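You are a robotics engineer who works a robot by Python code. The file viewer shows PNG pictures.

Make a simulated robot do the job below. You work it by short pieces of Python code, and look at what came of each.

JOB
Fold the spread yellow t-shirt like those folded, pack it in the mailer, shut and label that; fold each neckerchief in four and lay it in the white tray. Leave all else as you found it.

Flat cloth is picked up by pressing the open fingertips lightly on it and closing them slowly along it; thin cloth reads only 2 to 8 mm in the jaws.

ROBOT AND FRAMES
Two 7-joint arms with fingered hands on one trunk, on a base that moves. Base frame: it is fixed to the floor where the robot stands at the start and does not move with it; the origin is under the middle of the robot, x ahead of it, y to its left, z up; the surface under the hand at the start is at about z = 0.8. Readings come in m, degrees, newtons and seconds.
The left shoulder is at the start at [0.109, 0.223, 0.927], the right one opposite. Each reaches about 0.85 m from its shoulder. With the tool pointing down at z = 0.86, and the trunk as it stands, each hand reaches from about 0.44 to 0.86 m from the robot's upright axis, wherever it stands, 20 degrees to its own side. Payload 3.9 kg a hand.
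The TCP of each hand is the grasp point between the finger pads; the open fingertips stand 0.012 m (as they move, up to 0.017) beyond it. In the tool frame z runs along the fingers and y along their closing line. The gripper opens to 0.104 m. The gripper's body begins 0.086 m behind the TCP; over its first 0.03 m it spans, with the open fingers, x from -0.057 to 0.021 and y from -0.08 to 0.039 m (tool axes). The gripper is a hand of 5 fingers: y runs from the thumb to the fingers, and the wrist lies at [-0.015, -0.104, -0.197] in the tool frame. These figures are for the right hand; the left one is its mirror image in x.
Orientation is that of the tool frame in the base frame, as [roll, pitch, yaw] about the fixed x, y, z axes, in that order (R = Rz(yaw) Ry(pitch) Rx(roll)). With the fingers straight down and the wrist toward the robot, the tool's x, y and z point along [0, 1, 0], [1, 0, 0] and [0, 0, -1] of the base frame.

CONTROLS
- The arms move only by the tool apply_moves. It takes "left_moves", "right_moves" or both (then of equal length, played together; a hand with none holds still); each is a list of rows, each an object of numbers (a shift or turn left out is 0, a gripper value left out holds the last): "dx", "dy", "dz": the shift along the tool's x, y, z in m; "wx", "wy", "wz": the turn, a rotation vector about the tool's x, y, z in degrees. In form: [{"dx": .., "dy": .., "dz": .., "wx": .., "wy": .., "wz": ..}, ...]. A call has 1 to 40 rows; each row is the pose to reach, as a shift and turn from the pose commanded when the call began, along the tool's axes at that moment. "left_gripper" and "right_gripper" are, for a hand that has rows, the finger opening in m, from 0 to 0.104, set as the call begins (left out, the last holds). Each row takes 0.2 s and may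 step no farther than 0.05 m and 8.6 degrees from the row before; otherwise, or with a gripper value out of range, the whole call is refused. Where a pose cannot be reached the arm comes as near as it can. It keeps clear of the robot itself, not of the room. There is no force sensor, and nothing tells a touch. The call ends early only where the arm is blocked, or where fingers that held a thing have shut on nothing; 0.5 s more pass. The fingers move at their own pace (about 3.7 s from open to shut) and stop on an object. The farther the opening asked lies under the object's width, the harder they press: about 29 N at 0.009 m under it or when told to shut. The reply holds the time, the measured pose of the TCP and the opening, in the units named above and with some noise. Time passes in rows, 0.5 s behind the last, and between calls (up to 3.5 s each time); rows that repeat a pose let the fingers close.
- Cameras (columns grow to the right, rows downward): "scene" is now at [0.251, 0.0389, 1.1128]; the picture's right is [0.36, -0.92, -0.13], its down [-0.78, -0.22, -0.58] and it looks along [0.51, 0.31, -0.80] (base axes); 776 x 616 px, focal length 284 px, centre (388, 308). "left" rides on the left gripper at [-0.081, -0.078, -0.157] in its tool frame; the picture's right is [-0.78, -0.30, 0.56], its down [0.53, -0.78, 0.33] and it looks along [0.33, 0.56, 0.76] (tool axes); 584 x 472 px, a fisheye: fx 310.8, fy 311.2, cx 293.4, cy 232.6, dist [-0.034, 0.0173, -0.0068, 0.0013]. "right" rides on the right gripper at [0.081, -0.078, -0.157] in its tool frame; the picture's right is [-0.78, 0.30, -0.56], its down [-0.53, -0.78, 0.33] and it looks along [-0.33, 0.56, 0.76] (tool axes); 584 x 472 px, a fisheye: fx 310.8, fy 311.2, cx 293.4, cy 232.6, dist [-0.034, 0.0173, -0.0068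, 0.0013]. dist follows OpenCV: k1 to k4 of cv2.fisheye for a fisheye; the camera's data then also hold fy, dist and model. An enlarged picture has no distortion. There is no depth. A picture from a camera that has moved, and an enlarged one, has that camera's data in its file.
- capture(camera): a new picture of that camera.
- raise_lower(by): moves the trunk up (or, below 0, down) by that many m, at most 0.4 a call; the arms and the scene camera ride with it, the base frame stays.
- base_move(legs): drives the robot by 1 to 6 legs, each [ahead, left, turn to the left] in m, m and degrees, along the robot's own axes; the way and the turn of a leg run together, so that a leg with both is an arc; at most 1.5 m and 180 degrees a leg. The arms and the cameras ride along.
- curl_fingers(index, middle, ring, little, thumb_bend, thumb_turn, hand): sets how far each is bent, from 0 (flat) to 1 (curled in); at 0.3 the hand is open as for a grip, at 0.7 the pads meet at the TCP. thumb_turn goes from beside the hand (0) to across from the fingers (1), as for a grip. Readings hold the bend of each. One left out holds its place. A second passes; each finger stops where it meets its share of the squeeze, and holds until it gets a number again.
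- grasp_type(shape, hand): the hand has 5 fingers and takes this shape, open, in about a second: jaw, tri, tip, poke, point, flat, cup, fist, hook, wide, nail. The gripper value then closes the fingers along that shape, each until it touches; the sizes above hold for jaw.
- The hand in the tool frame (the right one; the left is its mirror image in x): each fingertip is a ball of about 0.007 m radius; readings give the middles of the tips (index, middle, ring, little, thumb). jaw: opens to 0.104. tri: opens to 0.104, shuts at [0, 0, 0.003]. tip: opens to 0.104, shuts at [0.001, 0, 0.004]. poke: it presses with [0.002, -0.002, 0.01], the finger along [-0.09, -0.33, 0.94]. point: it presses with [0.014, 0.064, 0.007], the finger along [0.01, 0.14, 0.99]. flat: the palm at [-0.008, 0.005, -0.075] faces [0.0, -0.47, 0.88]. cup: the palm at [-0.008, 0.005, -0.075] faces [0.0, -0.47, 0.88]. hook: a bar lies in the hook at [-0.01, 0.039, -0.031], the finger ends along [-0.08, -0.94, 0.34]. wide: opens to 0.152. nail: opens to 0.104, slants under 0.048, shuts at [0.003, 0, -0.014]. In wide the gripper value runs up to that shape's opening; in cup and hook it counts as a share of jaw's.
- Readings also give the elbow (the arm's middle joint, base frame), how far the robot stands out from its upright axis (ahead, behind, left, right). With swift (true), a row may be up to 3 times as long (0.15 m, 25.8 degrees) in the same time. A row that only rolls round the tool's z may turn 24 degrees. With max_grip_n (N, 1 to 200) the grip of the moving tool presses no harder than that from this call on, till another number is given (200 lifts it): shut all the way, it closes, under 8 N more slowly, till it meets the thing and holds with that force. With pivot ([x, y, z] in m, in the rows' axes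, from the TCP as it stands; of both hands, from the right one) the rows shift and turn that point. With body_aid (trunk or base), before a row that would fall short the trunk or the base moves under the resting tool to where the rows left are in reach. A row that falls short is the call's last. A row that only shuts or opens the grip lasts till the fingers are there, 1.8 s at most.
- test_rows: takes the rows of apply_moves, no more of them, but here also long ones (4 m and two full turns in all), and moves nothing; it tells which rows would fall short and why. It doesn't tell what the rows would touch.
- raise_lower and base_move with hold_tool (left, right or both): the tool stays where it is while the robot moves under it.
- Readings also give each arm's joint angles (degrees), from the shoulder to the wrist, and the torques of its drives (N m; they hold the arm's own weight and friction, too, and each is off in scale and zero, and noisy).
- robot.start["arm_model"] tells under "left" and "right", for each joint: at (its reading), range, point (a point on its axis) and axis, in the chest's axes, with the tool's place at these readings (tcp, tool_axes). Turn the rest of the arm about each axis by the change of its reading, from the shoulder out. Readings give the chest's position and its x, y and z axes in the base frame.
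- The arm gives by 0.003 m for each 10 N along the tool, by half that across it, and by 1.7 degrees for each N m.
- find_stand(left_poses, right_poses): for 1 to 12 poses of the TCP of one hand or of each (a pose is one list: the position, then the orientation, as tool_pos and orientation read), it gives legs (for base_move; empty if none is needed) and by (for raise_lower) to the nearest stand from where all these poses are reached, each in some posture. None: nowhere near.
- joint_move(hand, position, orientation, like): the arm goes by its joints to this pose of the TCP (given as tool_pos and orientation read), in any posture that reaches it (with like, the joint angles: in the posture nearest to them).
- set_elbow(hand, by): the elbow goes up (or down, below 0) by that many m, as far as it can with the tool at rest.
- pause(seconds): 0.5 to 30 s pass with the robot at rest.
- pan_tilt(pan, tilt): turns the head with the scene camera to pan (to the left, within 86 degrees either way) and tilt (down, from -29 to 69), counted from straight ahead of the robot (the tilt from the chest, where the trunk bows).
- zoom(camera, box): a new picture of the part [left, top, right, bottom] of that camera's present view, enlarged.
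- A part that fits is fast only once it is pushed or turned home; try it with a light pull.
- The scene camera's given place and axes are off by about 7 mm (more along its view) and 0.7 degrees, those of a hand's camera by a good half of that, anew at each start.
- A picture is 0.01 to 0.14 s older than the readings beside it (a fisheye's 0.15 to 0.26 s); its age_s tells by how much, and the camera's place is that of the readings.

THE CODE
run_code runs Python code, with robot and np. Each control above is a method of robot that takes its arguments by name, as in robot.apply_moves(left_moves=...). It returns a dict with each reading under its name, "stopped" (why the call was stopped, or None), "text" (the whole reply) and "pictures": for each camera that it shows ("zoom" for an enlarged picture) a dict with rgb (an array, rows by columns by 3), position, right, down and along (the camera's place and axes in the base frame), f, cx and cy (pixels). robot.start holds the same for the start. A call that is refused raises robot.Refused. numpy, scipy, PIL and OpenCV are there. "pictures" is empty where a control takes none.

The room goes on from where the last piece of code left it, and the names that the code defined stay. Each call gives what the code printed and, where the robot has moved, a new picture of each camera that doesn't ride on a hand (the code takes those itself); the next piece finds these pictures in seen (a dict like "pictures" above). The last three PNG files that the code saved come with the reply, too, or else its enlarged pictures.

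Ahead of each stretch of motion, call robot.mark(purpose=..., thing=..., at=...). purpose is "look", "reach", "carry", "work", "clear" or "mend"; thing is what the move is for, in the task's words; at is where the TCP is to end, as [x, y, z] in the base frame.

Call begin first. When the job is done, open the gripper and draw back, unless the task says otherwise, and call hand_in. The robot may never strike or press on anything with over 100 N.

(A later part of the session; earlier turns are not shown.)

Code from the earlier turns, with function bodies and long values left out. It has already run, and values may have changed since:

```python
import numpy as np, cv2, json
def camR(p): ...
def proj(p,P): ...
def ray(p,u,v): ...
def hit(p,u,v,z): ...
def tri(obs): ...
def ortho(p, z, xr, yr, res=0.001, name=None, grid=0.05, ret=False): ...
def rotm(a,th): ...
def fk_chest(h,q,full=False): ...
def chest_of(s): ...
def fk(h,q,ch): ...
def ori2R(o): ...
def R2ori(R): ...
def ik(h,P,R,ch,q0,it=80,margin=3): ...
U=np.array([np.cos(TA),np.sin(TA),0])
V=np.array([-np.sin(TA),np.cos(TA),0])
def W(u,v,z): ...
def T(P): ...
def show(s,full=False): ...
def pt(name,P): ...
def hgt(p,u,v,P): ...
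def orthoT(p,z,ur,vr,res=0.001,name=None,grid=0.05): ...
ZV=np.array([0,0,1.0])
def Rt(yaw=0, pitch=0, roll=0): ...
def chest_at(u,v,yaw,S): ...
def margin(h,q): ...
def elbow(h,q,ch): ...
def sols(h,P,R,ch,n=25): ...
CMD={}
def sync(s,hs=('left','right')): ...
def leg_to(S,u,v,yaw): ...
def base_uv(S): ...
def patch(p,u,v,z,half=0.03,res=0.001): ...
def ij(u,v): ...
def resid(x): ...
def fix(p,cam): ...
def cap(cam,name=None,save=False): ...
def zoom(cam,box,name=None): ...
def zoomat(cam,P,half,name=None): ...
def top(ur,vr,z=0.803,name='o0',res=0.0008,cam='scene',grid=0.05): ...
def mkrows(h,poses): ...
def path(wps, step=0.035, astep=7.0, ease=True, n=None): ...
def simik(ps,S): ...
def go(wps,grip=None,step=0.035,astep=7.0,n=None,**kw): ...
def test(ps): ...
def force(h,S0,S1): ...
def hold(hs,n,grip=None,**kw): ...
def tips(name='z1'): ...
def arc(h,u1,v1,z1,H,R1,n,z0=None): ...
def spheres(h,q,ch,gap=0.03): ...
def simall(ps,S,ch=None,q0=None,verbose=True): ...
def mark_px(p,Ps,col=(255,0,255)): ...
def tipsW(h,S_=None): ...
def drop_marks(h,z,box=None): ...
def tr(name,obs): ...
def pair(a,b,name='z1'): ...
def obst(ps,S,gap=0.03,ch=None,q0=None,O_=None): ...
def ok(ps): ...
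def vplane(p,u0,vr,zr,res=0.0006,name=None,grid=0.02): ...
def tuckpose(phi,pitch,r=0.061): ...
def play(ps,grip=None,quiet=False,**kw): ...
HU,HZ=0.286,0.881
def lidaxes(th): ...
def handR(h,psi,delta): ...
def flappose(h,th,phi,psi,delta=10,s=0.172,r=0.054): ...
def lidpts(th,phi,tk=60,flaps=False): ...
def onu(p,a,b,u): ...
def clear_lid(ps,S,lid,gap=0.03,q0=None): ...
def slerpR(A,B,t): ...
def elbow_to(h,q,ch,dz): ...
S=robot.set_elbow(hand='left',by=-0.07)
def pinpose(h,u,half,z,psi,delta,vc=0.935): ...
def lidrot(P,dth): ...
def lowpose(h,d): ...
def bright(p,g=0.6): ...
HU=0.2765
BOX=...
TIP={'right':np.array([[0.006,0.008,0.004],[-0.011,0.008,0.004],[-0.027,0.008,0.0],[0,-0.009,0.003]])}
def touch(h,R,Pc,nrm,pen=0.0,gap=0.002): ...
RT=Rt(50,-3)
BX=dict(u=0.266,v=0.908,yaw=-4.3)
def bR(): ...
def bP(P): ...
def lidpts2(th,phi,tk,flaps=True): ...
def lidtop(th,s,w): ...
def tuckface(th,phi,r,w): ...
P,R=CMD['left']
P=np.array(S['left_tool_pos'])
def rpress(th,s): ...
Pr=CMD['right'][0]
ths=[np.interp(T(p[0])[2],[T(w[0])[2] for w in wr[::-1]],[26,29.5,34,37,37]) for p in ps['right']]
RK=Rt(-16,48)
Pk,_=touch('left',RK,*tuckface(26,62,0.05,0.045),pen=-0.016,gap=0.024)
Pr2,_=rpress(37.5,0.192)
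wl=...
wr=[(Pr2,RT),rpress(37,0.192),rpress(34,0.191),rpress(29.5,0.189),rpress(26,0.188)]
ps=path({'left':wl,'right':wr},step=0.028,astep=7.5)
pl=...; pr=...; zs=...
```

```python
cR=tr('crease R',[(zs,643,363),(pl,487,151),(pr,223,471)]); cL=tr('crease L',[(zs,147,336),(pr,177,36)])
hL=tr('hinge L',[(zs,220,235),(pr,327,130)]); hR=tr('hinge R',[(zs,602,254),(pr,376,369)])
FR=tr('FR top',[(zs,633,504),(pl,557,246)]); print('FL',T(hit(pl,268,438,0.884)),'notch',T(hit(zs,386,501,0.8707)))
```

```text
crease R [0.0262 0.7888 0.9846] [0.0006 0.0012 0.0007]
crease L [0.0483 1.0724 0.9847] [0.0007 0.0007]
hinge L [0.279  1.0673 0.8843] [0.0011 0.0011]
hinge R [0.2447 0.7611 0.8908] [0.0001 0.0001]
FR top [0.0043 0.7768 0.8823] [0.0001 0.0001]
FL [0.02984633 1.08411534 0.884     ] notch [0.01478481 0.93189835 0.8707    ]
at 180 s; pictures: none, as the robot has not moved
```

```python
BX=dict(u=0.267,v=0.9115,yaw=-4.6)
RK=Rt(-16,50)
def lpush(th,phi,r=0.05,pen=0.0): return touch('left',RK,*tuckface(th,phi,r,-0.025),pen=pen,gap=0.004)
robot.mark(purpose="work", thing="mailer's tuck flap", at=lpush(23,110)[0].tolist())
wl=[lpush(24.3,62,0.05,-0.008),lpush(24.3,66),lpush(24,82),lpush(23.5,97),lpush(23,112)]
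print(np.round(T(np.array([w[0] for w in wl])),3))
ps=path({'left':wl},step=0.011); simall(ps,S); obst(ps,S,0.004,O_=BOX)
if ok(ps):
    play(ps,{'left':0.004}); zs=zoom('scene',[280,220,510,370],'z2'); pl=cap('left'); pr=cap('right'); pair(pl,pr)
```

```text
[[-0.009  0.908  0.977]
 [-0.002  0.907  0.967]
 [-0.009  0.9    0.941]
 [ 0.001  0.899  0.931]
 [ 0.012  0.882  0.922]]
n 15 margin {'left': 10} err {'left': np.float64(0.0003)} dist (np.float64(0.056), 3, (np.int64(10), np.int64(15))) {'left': [41.0, 20.0, -75.0, 115.0, -38.0, -68.0, 74.0]}
left {'wallF': (0.026, 14, 4)}
left uvz [0.0108 0.8831 0.9218] err mm [-1.   1.6 -0.5] gap 0.0019 q [ 40.  20. -74. 116. -38. -68.  74.]
at 183 s; pictures: scene, z2.png, z1.png
```

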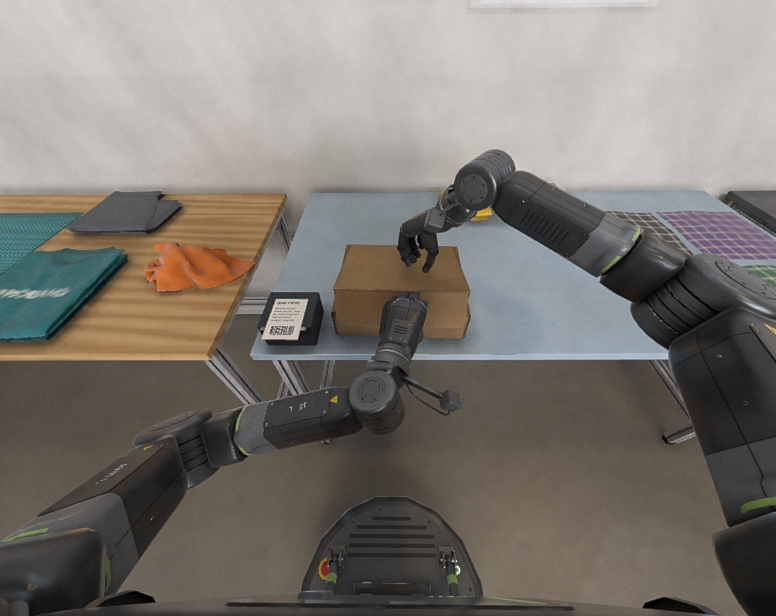

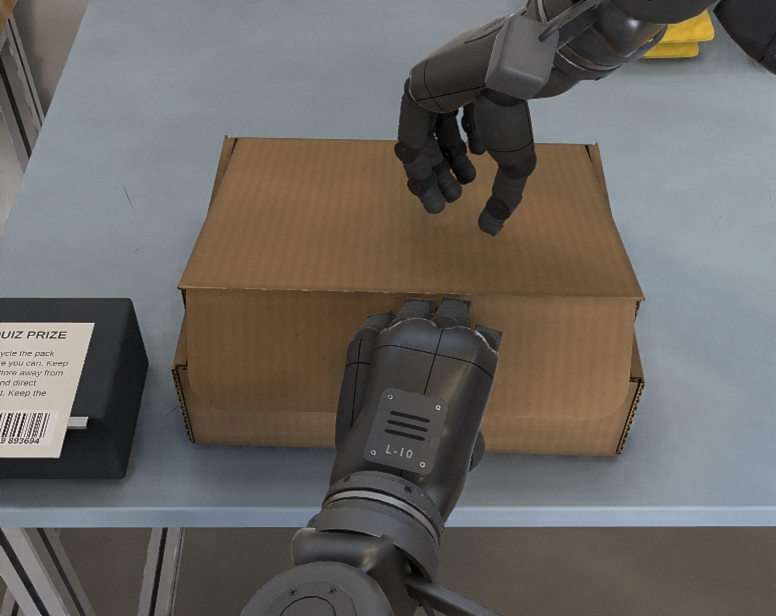

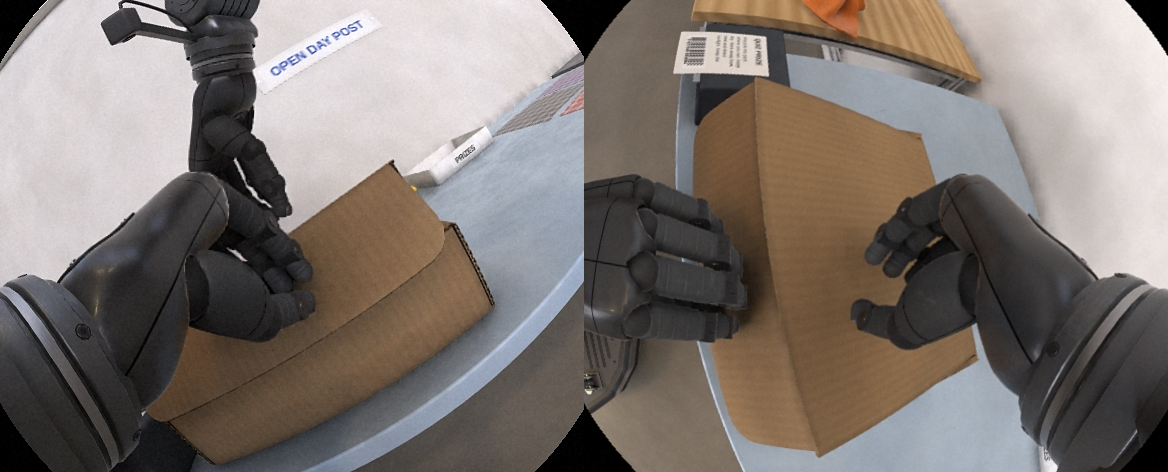

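```python
cR=tr('crease R',[(zs,645,298),(pl,393,160),(pr,235,457)]); cL=tr('crease L',[(zs,178,287),(pr,172,76)])
hL=tr('hinge L',[(zs,224,135),(pr,337,133)]); hR=tr('hinge R',[(zs,598,144),(pr,392,360)])
FR=tr('FR top',[(zs,645,379),(pl,456,223)]); print('FL',T(hit(zs,172,367,0.884)))
a=zoom('left',[400,170,510,320],'z1'); b=zoom('left',[130,370,240,472],'z3')
print(np.round(T(tipsW('left')),4),np.round(T(tipsW('right')),4))
```

```text
crease R [0.0454 0.7745 0.9482] [0.0014 0.0008 0.0009]
crease L [0.0546 1.0597 0.9501] [0.0004 0.0004]
hinge L [0.2996 1.0652 0.8839] [0.0005 0.0005]
hinge R [0.2664 0.7625 0.8988] [0.0012 0.0012]
FR top [0.0386 0.761  0.8813] [0.001 0.001]
FL [0.04581093 1.07245272 0.884     ]
[[0.0186 0.8757 0.9263]
 [0.0219 0.892  0.9256]
 [0.0247 0.9084 0.9296]
 [0.0197 0.9257 0.9381]
 [0.0072 0.8844 0.9126]] [[0.1169 0.8998 0.9663]
 [0.1297 0.889  0.9655]
 [0.1431 0.8776 0.9703]
 [0.1567 0.8701 0.982 ]
 [0.0961 0.8655 0.969 ]]
at 183 s; pictures: z1.png, z3.png
```

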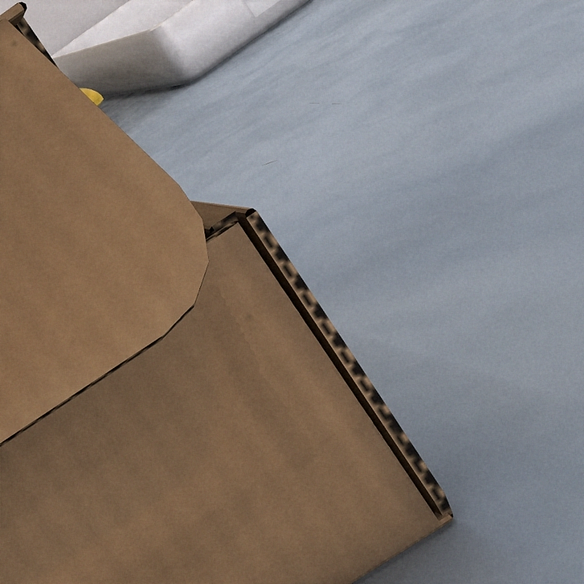

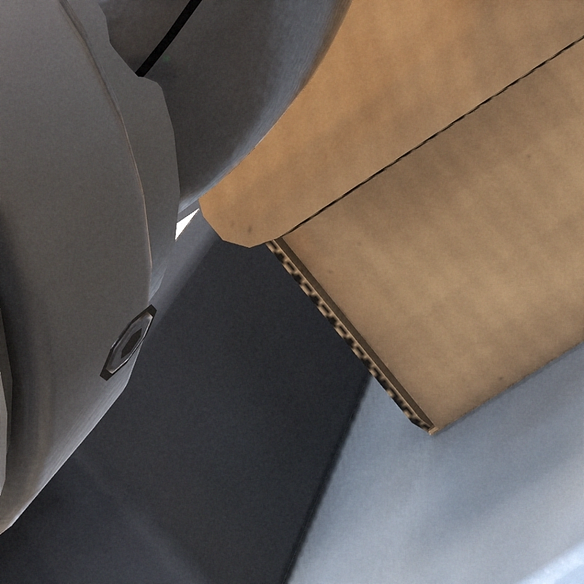

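```python
BX=dict(u=0.292,v=0.9107,yaw=-1.6)
BOX={'body':((0.04,0.294),(0.764,1.07),(0.8,0.884)),'disp':((-0.021,0.122),(1.112,1.235),(0.8,0.875)),'table':((-0.012,0.75),(-0.36,1.25),(0.77,0.8))}
print('back right corner',T(bP(W(HU+0.002,0.78,0.884))))
RS=Rt(30,8); Ps=W(0.2755,0.762,0.862)
wr=[(W(0.16,0.85,0.975),Rt(44,2)),(W(0.265,0.765,0.93),RS),(Ps+0.008*U+0.025*ZV,RS),(Ps+0.004*U,RS)]
ps=path({'right':wr},step=0.03); simall(ps,S); clear_lid(ps,S,lidpts2(16,90,64),0.05); obst(ps,S,0.05,O_=BOX); print(ok(ps))
```

```text
back right corner [0.28969929 0.7567042  0.884     ]
n 11 margin {'right': 19} err {'right': np.float64(0.0003)} dist (np.float64(0.075), 0, (np.int64(1), np.int64(4))) {'right': [78.0, 12.0, -64.0, 22.0, 86.0, -44.0, -33.0]}
right [(26, 4), (33, 4), (38, 4), (39, 4), (38, 4), (34, 4), (29, 4), (23, 4), (14, 4), (12, 0), (14, 4)]
right {'body': (0.002, 10, 0), 'table': (0.047, 10, 4)}
True
at 183 s; pictures: scene
```

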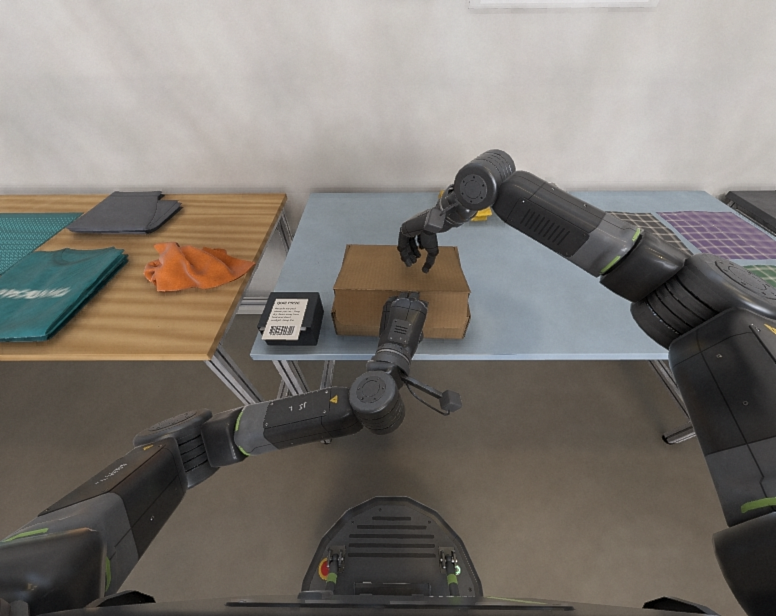

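```python
RS=Rt(30,12); Ps=W(0.2755,0.7545,0.859)
wr=[(W(0.16,0.85,0.975),Rt(44,3)),(W(0.268,0.757,0.925),RS),(Ps+0.008*U+0.025*ZV,RS),(Ps+0.003*U,RS)]
ps=path({'right':wr},step=0.03); simall(ps,S)
robot.mark(purpose="reach", thing="mailer", at=Ps.tolist())
if ok(ps):
    play(ps,{'right':0.05}); print(np.round(T(tipsW('right')),4)); zs=zoom('scene',[300,200,530,370],'z2'); pl=cap('left'); pr=cap('right'); pair(pl,pr)
```

```text
n 11 margin {'right': 28} err {'right': np.float64(0.0002)} dist (np.float64(0.075), 0, (np.int64(1), np.int64(4))) {'right': [74.0, 17.0, -63.0, 31.0, 86.0, -40.0, -31.0]}
right uvz [0.2791 0.7543 0.859 ] err mm [ 0.6 -0.2  0. ] gap 0.048 q [ 74.  17. -62.  31.  85. -40. -31.]
[[0.3037 0.7758 0.8619]
 [0.3121 0.7609 0.8618]
 [0.3213 0.7468 0.8661]
 [0.3275 0.7329 0.8786]
 [0.2513 0.7383 0.8493]]
at 186 s; pictures: scene, z2.png, z1.png
```

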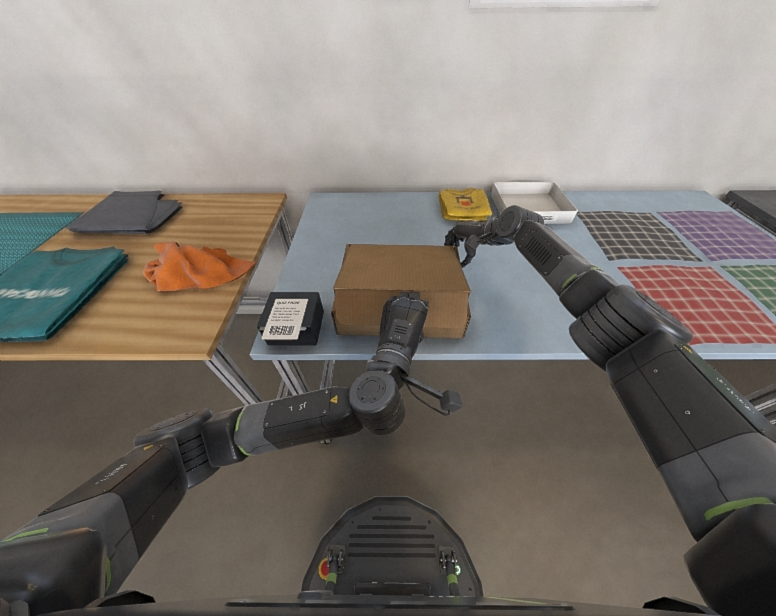

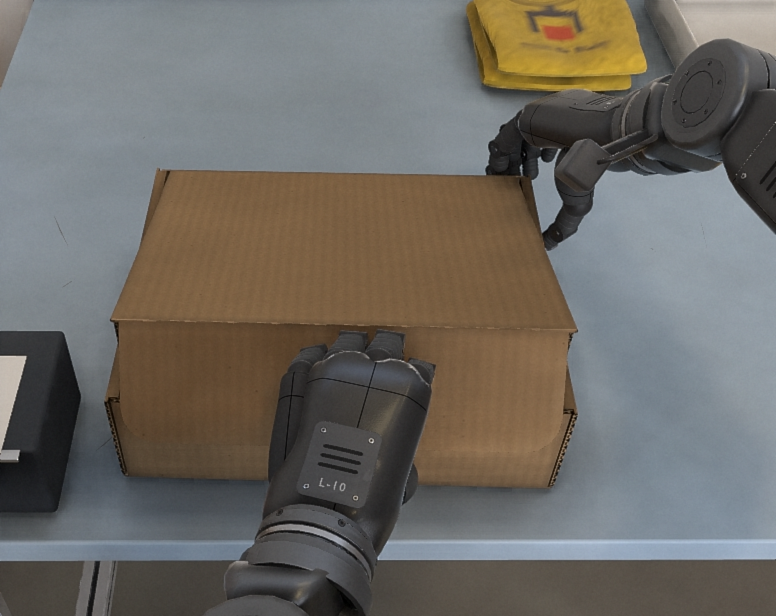

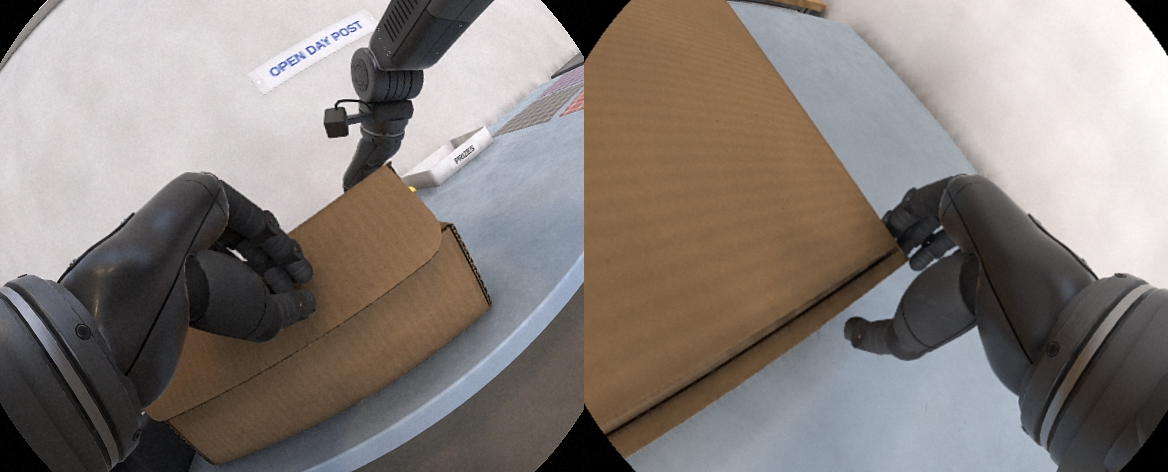

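```python
robot.mark(purpose="work", thing="mailer's tuck flap", at=W(0.012,0.825,0.958).tolist())
RK=Rt(-22,50)
ps=path({'left':[(W(0.006,0.87,0.94),Rt(-18,50)),(W(0.012,0.825,0.958),RK)]},step=0.018); simall(ps,S)
if ok(ps):
    play(ps); zs=zoom('scene',[300,200,530,370],'z2'); pl=cap('left'); pr=cap('right'); pair(pl,pr)
```

```text
n 5 margin {'left': 27} err {'left': np.float64(0.0002)} dist (np.float64(0.093), 4, (np.int64(0), np.int64(15))) {'left': [46.0, 13.0, -74.0, 113.0, -31.0, -67.0, 69.0]}
left uvz [0.0114 0.8252 0.9572] err mm [-0.6  0.2 -0.8] gap 0.0019 q [ 46.  13. -75. 113. -31. -68.  69.]
at 187 s; pictures: scene, z2.png, z1.png
```

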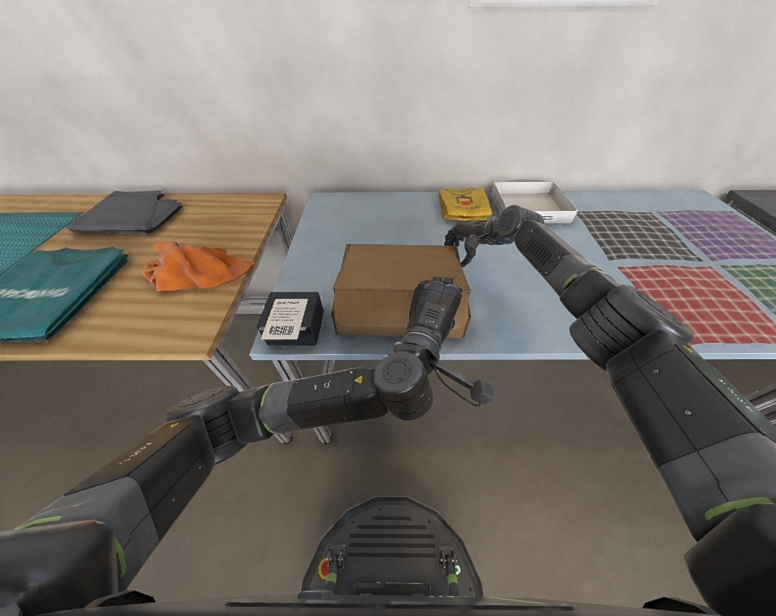

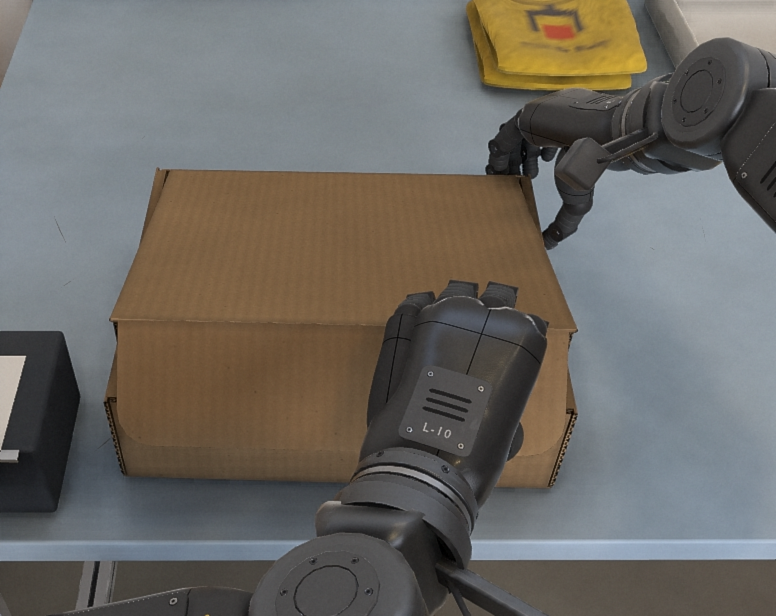

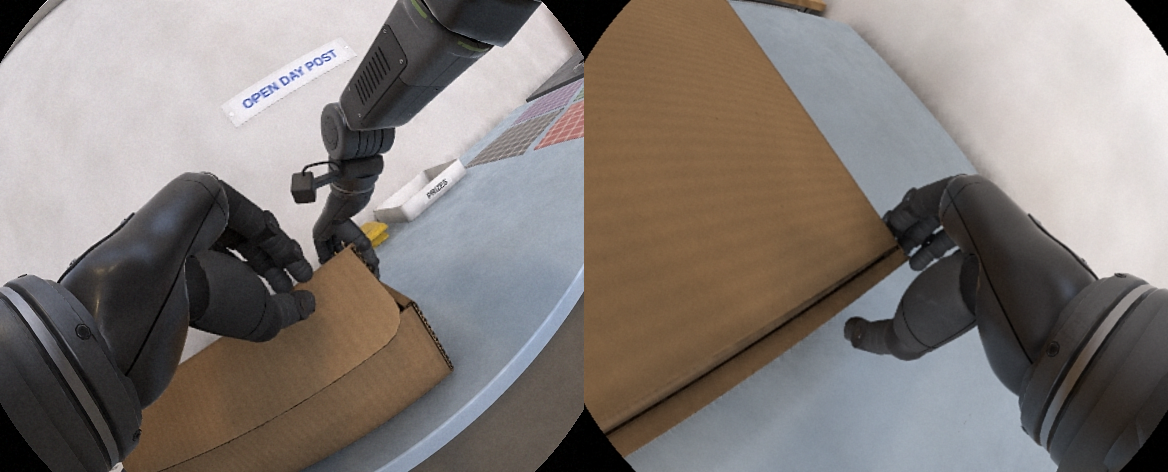

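```python
BX=dict(u=0.2935,v=0.9107,yaw=-1.2)
RK=Rt(-12,52)
def lpush(th,phi,r=0.048,pen=0.0):
    Pc,n=tuckface(th,phi,r,-0.108); t=(TIP['left']@RK.T)[1 if phi>0 else 0]
    return (Pc+(0.007-pen)*n-t+0.011*V,RK)
wl=[lpush(15.5,64,0.05,-0.012),lpush(15.5,66,0.05),lpush(15.5,80,0.049),lpush(15.8,93,0.048,0.001),lpush(19,99,0.047,0.002),lpush(22.5,103,0.047,0.002)]
print(np.round(T(np.array([w[0] for w in wl])),4))
ps=path({'left':wl},step=0.009); simall(ps,S); obst(ps,S,0.002,O_=BOX)
if ok(ps):
    play(ps); zs=zoom('scene',[300,200,530,370],'z2'); pl=cap('left'); pr=cap('right'); pair(pl,pr); show(S,True)
```

```text
[[-9.600e-03  8.107e-01  9.207e-01]
 [ 5.000e-04  8.105e-01  9.114e-01]
 [ 1.000e-02  8.103e-01  9.039e-01]
 [ 2.120e-02  8.101e-01  9.005e-01]
 [ 2.870e-02  8.099e-01  9.138e-01]
 [ 3.450e-02  8.098e-01  9.280e-01]]
n 14 margin {'left': 28} err {'left': np.float64(0.0002)} dist (np.float64(0.077), 13, (np.int64(0), np.int64(15))) {'left': [43.0, 5.0, -76.0, 101.0, -43.0, -72.0, 76.0]}
left {'body': (0.014, 10, 4)}
left uvz [0.0334 0.8105 0.9278] err mm [-1.2  0.7 -0.2] gap 0.0019 q [ 43.   5. -76. 101. -43. -73.  75.]
t 190.5 stopped None []
left uvz [0.0334 0.8105 0.9278] ori [128.1, -0.2, 86.5] gap 0.0019 q [43.4, 4.6, -76.3, 100.9, -43.0, -72.7, 75.2]
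   bend [0.69, 0.69, 0.69, 0.69, 0.7, 1.0] tips [[-0.005, 0.0096, 0.0044], [0.0106, 0.0075, 0.0044], [0.0268, 0.0097, 0.0002], [0.0434, 0.0104, -0.0129], [0.0003, -0.0095, 0.003]] tq [11.74, -4.47, 5.06, 4.4, -1.1, 0.44, 0.08]
right uvz [0.2801 0.7546 0.8598] ori [167.8, -0.1, 128.3] gap 0.0505 q [74.1, 17.4, -61.7, 31.5, 84.3, -40.4, -30.2]
   bend [0.5, 0.51, 0.51, 0.51, 0.51, 1.0] tips [[0.006, 0.033, 0.0041], [-0.011, 0.0317, 0.004], [-0.0278, 0.0334, -0.0001], [-0.043, 0.0344, -0.0126], [0.0002, -0.0334, 0.0028]] tq [17.17, -1.94, 1.79, 3.78, 0.36, 0.03, 0.04]
base [-0.2718, 0.8605, 8.5] chest [-0.2827, 0.8539, 1.1593] [0.9876, 0.1476, -0.053] travel [-0.274, 0.117] head [0.1, 45.0]
at 191 s; pictures: scene, z2.png, z1.png
```

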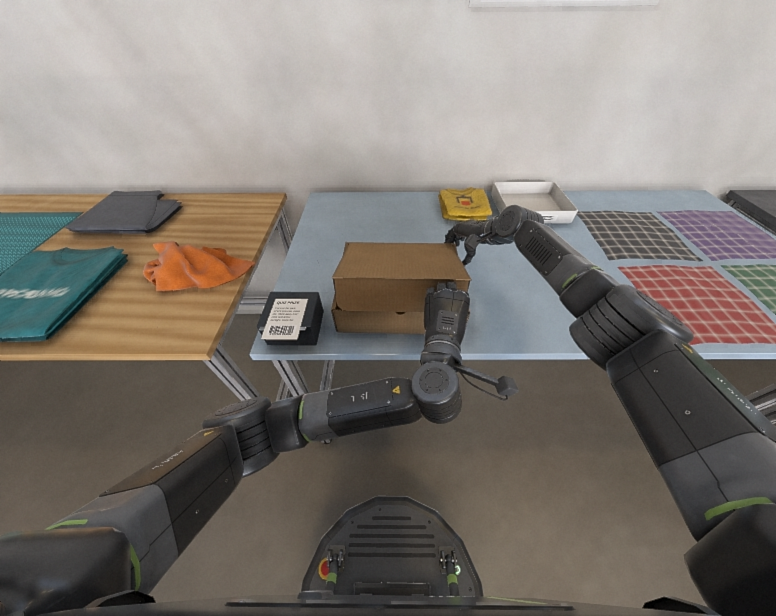

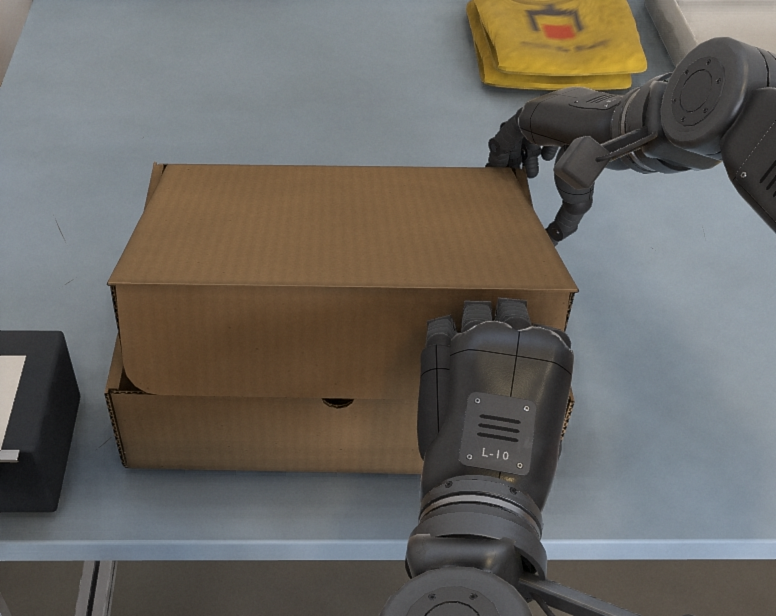

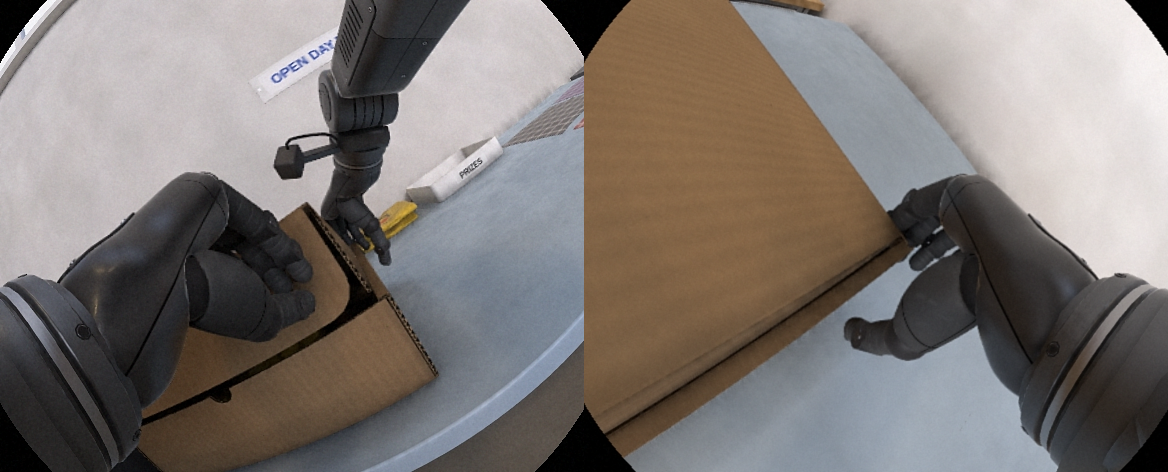

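```python
cR=tr('crease R',[(zs,578,292),(pl,307,203)]); notch=tr('notch',[(zs,338,408),(pl,226,402)])
print('FL',T(hit(zs,105,392,0.884)),'FR',T(hit(pl,388,295,0.884)),'creaseL',T(hit(zs,107,284,cR[2])))
print(np.round(T(tipsW('left')),4))
# tuck tip: same point under the notch in both pictures
tr('tip at notch',[(zs,338,398),(pl,214,386)])
```

```text
crease R [0.0628 0.7751 0.9655] [0.0001 0.0001]
notch [0.0486 0.9175 0.8735] [0.0004 0.0004]
FL [0.05259941 1.07236885 0.884     ] FR [0.04813979 0.76459505 0.884     ] creaseL [0.06934749 1.06056258 0.96552402]
[[0.0415 0.8037 0.9326]
 [0.0435 0.8192 0.931 ]
 [0.0449 0.8355 0.9354]
 [0.0386 0.8537 0.9441]
 [0.03   0.8116 0.9185]]
tip at notch [0.0462 0.9165 0.8898] [0.003 0.003]
at 191 s; pictures: none, as the robot has not moved
```

```python
Pl=CMD['left'][0]
ps=path({'left':[(Pl+0.008*U+0.003*ZV,RK),(Pl+0.015*U+0.002*ZV,RK),(Pl+0.014*U-0.008*ZV,RK),(Pl+0.010*U-0.023*ZV,RK)]},step=0.006)
if ok(ps):
    play(ps); zs=zoom('scene',[300,200,530,370],'z2'); pl=cap('left'); pair(zoom('left',[130,230,400,472]),pl)
```

```text
left uvz [0.0409 0.8092 0.9064] err mm [-3.7 -0.6  1.4] gap 0.0019 q [ 42.   5. -76.  97. -46. -69.  79.]
at 193 s; pictures: scene, z2.png, z1.png
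```

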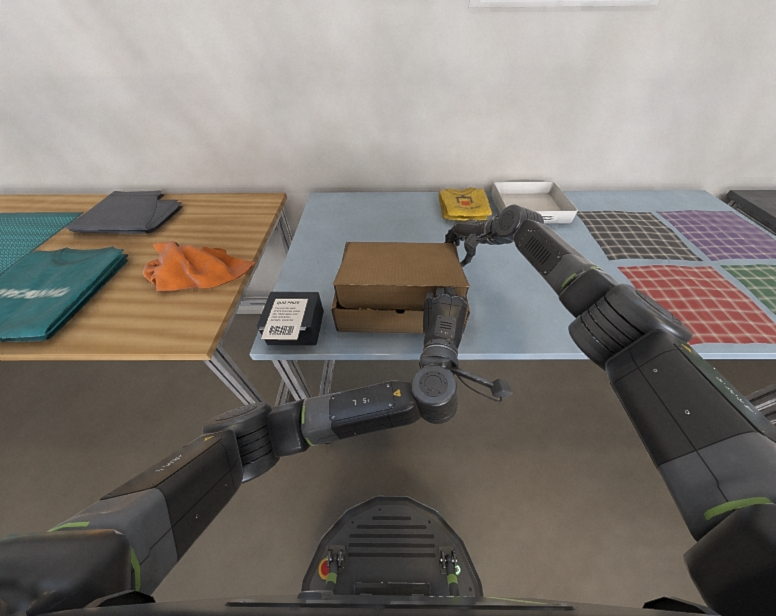

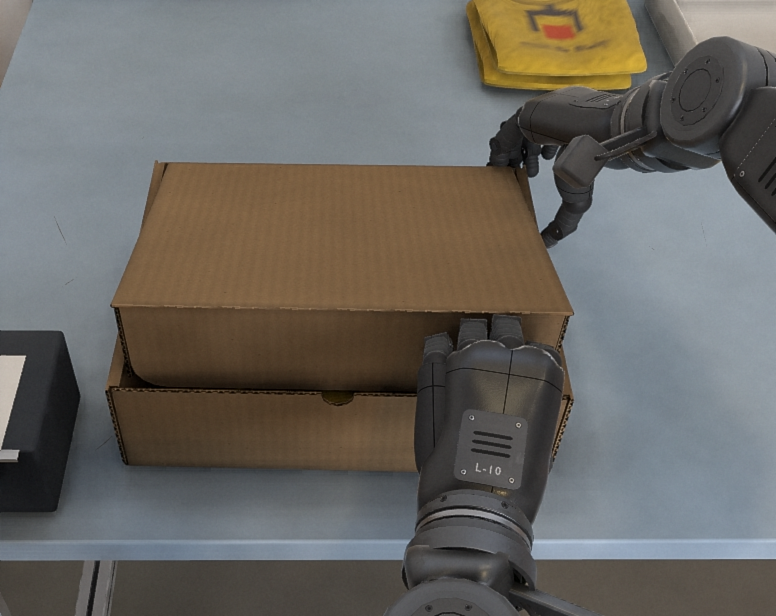

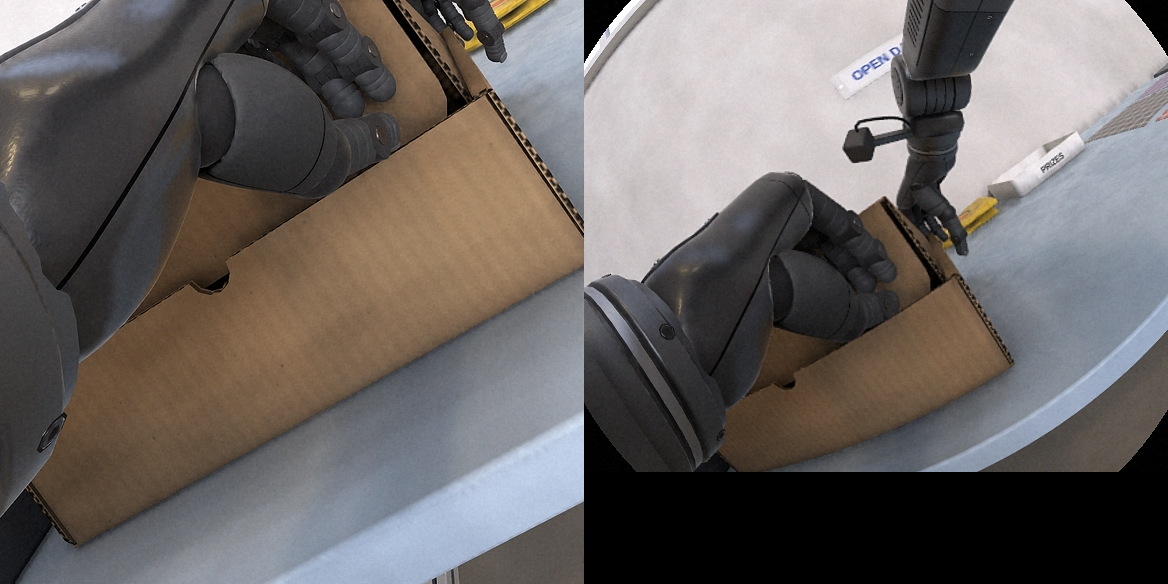

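```python
Pl=CMD['left'][0]
go({'left':[(Pl-0.001*U-0.010*ZV,RK)]},step=0.005)
BX=dict(u=0.3025,v=0.9115,yaw=-1.0)
RT=Rt(12,3)
Pt,_=touch('right',RT,*lidtop(13.5,0.222,0.0),pen=-0.012,gap=0.004)
robot.mark(purpose="reach", thing="mailer's lid", at=Pt.tolist())
Pl=CMD['left'][0]; Pr=CMD['right'][0]
ps=path({'left':[(Pl-0.018*U+0.002*ZV,RK),(W(-0.035,0.93,0.93),Rt(-12,52)),(W(-0.05,1.08,0.945),Rt(-12,55))],
         'right':[(Pr+0.004*U+0.04*ZV,RS),(W(0.21,0.81,0.965),Rt(22,8)),(Pt,RT)]},step=0.03)
simall(ps,S); obst(ps,S,0.03,O_={k:BOX[k] for k in ['disp','table']}); clear_lid(ps,S,lidpts2(13.5,90,103),0.03)
```

```text
left uvz [0.0399 0.8095 0.8971] err mm [-3.7 -0.3  2.1] gap 0.0019 q [ 42.   5. -78.  96. -47. -70.  80.]
n 13 margin {'left': 5, 'right': 30} err {'left': np.float64(0.0003), 'right': np.float64(0.0001)} dist (np.float64(0.105), 0, (np.int64(7), np.int64(15))) {'left': [31.0, 60.0, -73.0, 139.0, -51.0, -64.0, 94.0], 'right': [83.0, 22.0, -78.0, 92.0, 47.0, -77.0, 58.0]}
left {}
right {}
left [(-3, 1), (6, 2), (19, 2), (34, 2), (48, 2), (60, 2), (68, 2), (73, 2), (78, 2), (82, 2), (85, 2), (89, 1), (92, 0)]
right [(-3, 0), (12, 0), (21, 4), (29, 4), (37, 4), (42, 4), (41, 4), (38, 4), (33, 4), (28, 4), (21, 4), (14, 4), (10, 4)]
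at 194 s; pictures: scene
```

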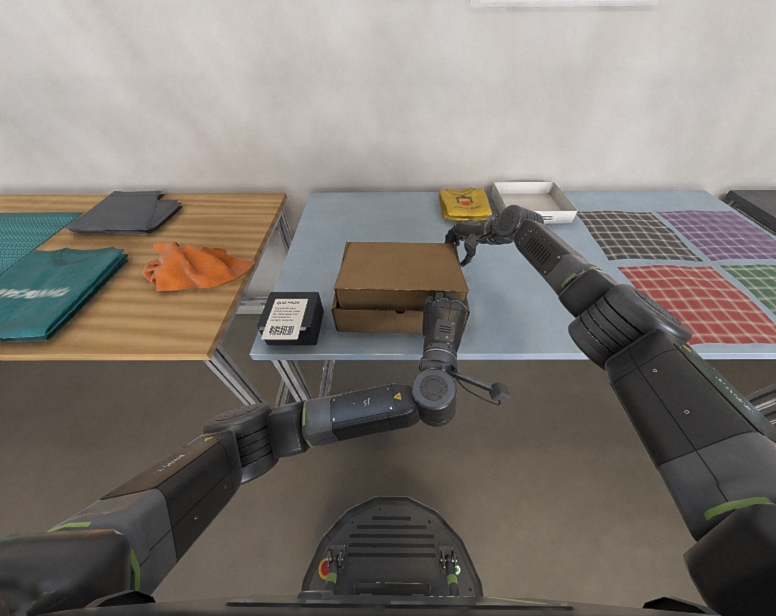

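```python
RLab=Rt(0,68)
ps=path({'left':[(Pl-0.02*U+0.002*ZV,RK),(W(-0.04,0.93,0.892),Rt(-8,58)),(W(-0.062,1.172,0.878),RLab)],
         'right':[(Pr+0.005*U+0.04*ZV,RS),(W(0.21,0.81,0.965),Rt(22,8)),(Pt,RT)]},step=0.035)
simall(ps,S); obst(ps,S,0.03,O_={k:BOX[k] for k in ['disp','table']})
if ok(ps):
    play(ps,{'left':0.03,'right':0.004}); zs=zoom('scene',[240,200,500,380],'z2'); pl=cap('left'); pr=cap('right'); pair(pl,pr)
```

```text
n 13 margin {'left': 19, 'right': 30} err {'left': np.float64(0.0), 'right': np.float64(0.0002)} dist (np.float64(0.11), 0, (np.int64(7), np.int64(15))) {'left': [24.0, 62.0, -83.0, 122.0, -81.0, -81.0, 120.0], 'right': [83.0, 22.0, -78.0, 92.0, 47.0, -77.0, 59.0]}
left {'disp': (0.029, 12, 1)}
right {}
left uvz [-0.0615  1.1731  0.8779] err mm [ 0.5  1.1 -0.1] gap 0.0279 q [ 25.  62. -83. 122. -80. -81. 119.]
right uvz [0.1018 0.9181 0.9568] err mm [0.6 0.9 0. ] gap 0.0025 q [ 84.  23. -79.  93.  48. -75.  59.]
at 198 s; pictures: scene, z2.png, z1.png
```

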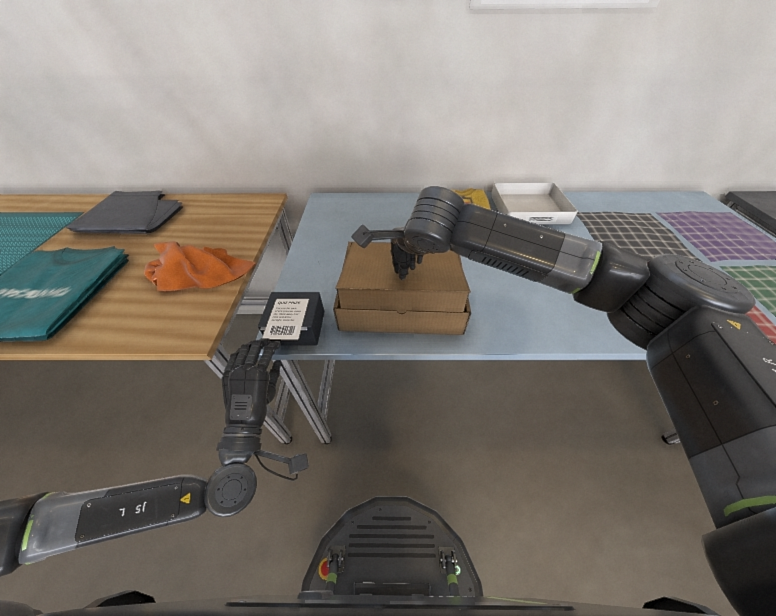

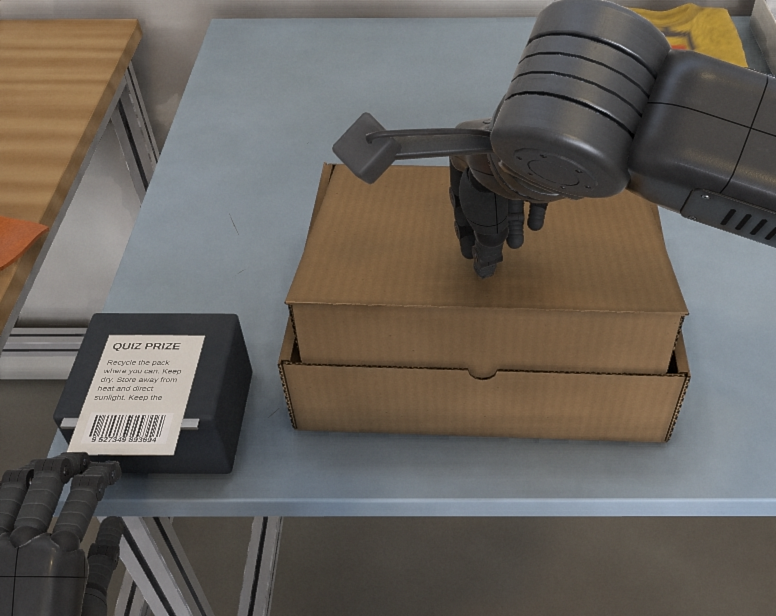

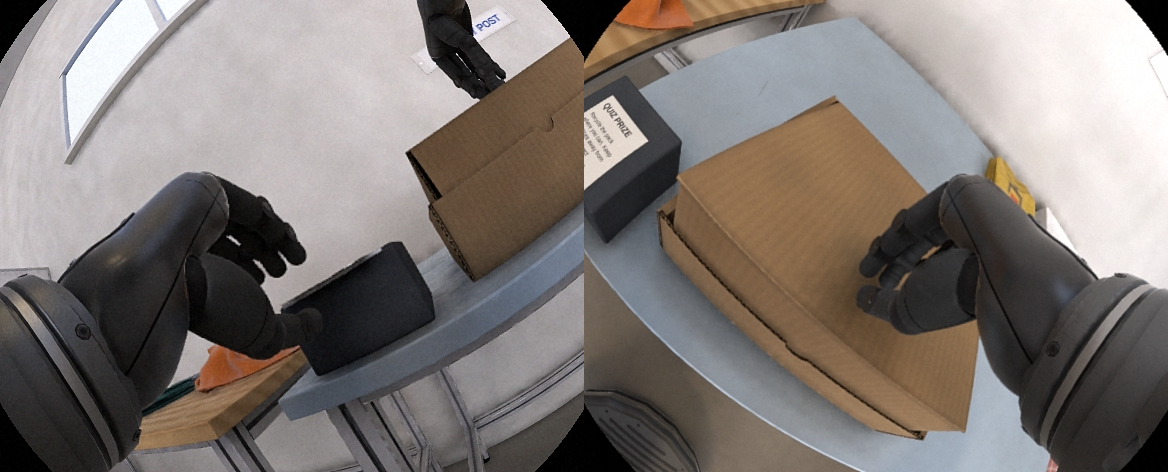

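```python
robot.mark(purpose="work", thing="mailer's lid", at=W(0.088,0.917,0.895).tolist())
Sa=S
go({'right':[(W(0.096,0.917,0.935),RT),(W(0.090,0.917,0.895),RT)]},step=0.01)
print(force('right',Sa,S))
zs=zoom('scene',[300,200,530,370],'z2'); pair(zoom('left',[380,40,584,300]),zoom('right',[50,100,400,450]))
```

```text
right uvz [0.0906 0.9178 0.8957] err mm [0.6 0.8 0.7] gap 0.0043 q [ 77.  23. -82.  94.  41. -72.  63.]
[ 1.8 -0.4  3. ]
at 200 s; pictures: scene, z2.png, z1.png
```

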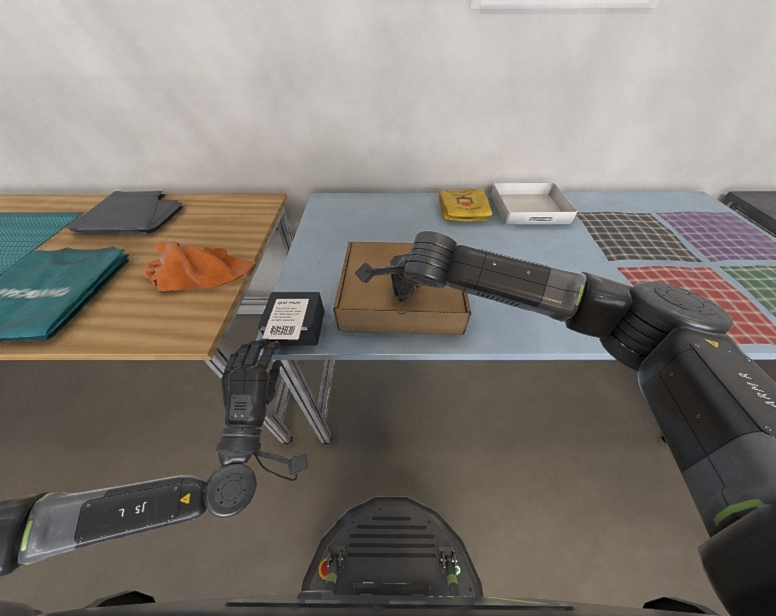

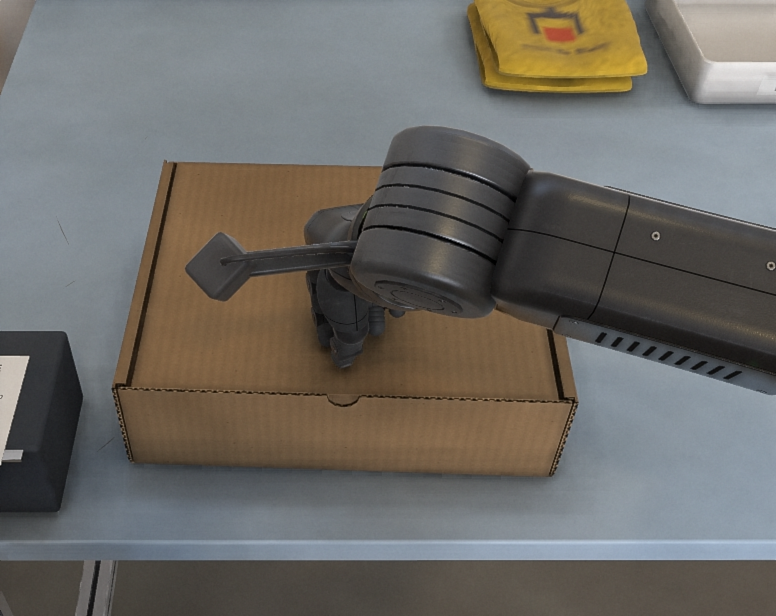

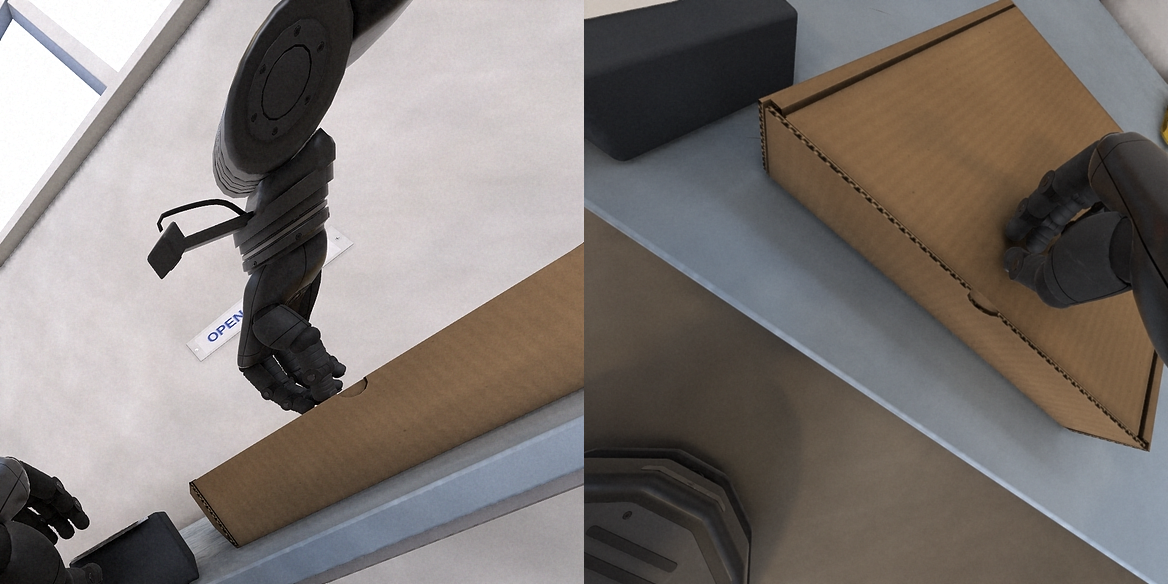

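```python
go({'right':[(W(0.088,0.917,0.891),RT)]},n=2); print(force('right',Sa,S))
RLab=Rt(0,85); Plab=W(-0.0125,1.172,0.8745)
robot.mark(purpose="reach", thing="label", at=Plab.tolist())
RT2=Rt(55,5)
ps=path({'left':[(W(-0.045,1.172,0.876),Rt(0,82)),(Plab,RLab)],'right':[(W(0.10,0.905,0.925),Rt(22,4)),(W(0.15,0.87,0.955),RT2)]},step=0.02,astep=6)
simall(ps,S); obst({'left':ps['left']},S,0.028,O_={'disp':((0.011,0.122),(1.112,1.235),(0.8,0.873)),'table':BOX['table']})
if ok(ps):
    play(ps); zs=zoom('scene',[240,200,500,380],'z2'); pair(zoom('left',[220,180,420,380]),cap('right')); print(np.round(T(tipsW('left')),4))
```

```text
right uvz [0.0886 0.918  0.8946] err mm [0.6 1.  3.6] gap 0.0031 q [ 77.  23. -82.  94.  40. -72.  63.]
[ 2.3 -0.5  6.9]
n 9 margin {'left': 26, 'right': 45} err {'left': np.float64(0.0001), 'right': np.float64(0.0)} dist (np.float64(0.208), 0, (np.int64(7), np.int64(15))) {'left': [28.0, 51.0, -82.0, 100.0, -94.0, -86.0, 131.0], 'right': [82.0, 27.0, -74.0, 70.0, 89.0, -56.0, -17.0]}
left {'disp': (0.014, 8, 4), 'table': (0.043, 8, 5)}
left uvz [-0.0123  1.1731  0.8742] err mm [ 0.2  1.1 -0.3] gap 0.0279 q [ 27.  51. -81. 101. -94. -86. 131.]
right uvz [0.1499 0.8708 0.9549] err mm [-0.1  0.8 -0.1] gap 0.0043 q [ 82.  28. -73.  71.  88. -57. -16.]
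[[-0.0067  1.1669  0.8955]
 [-0.0058  1.1837  0.896 ]
 [-0.0102  1.1997  0.8968]
 [-0.0217  1.2163  0.8992]
 [-0.011   1.1735  0.8506]]
at 203 s; pictures: scene, z2.png, z1.png
```

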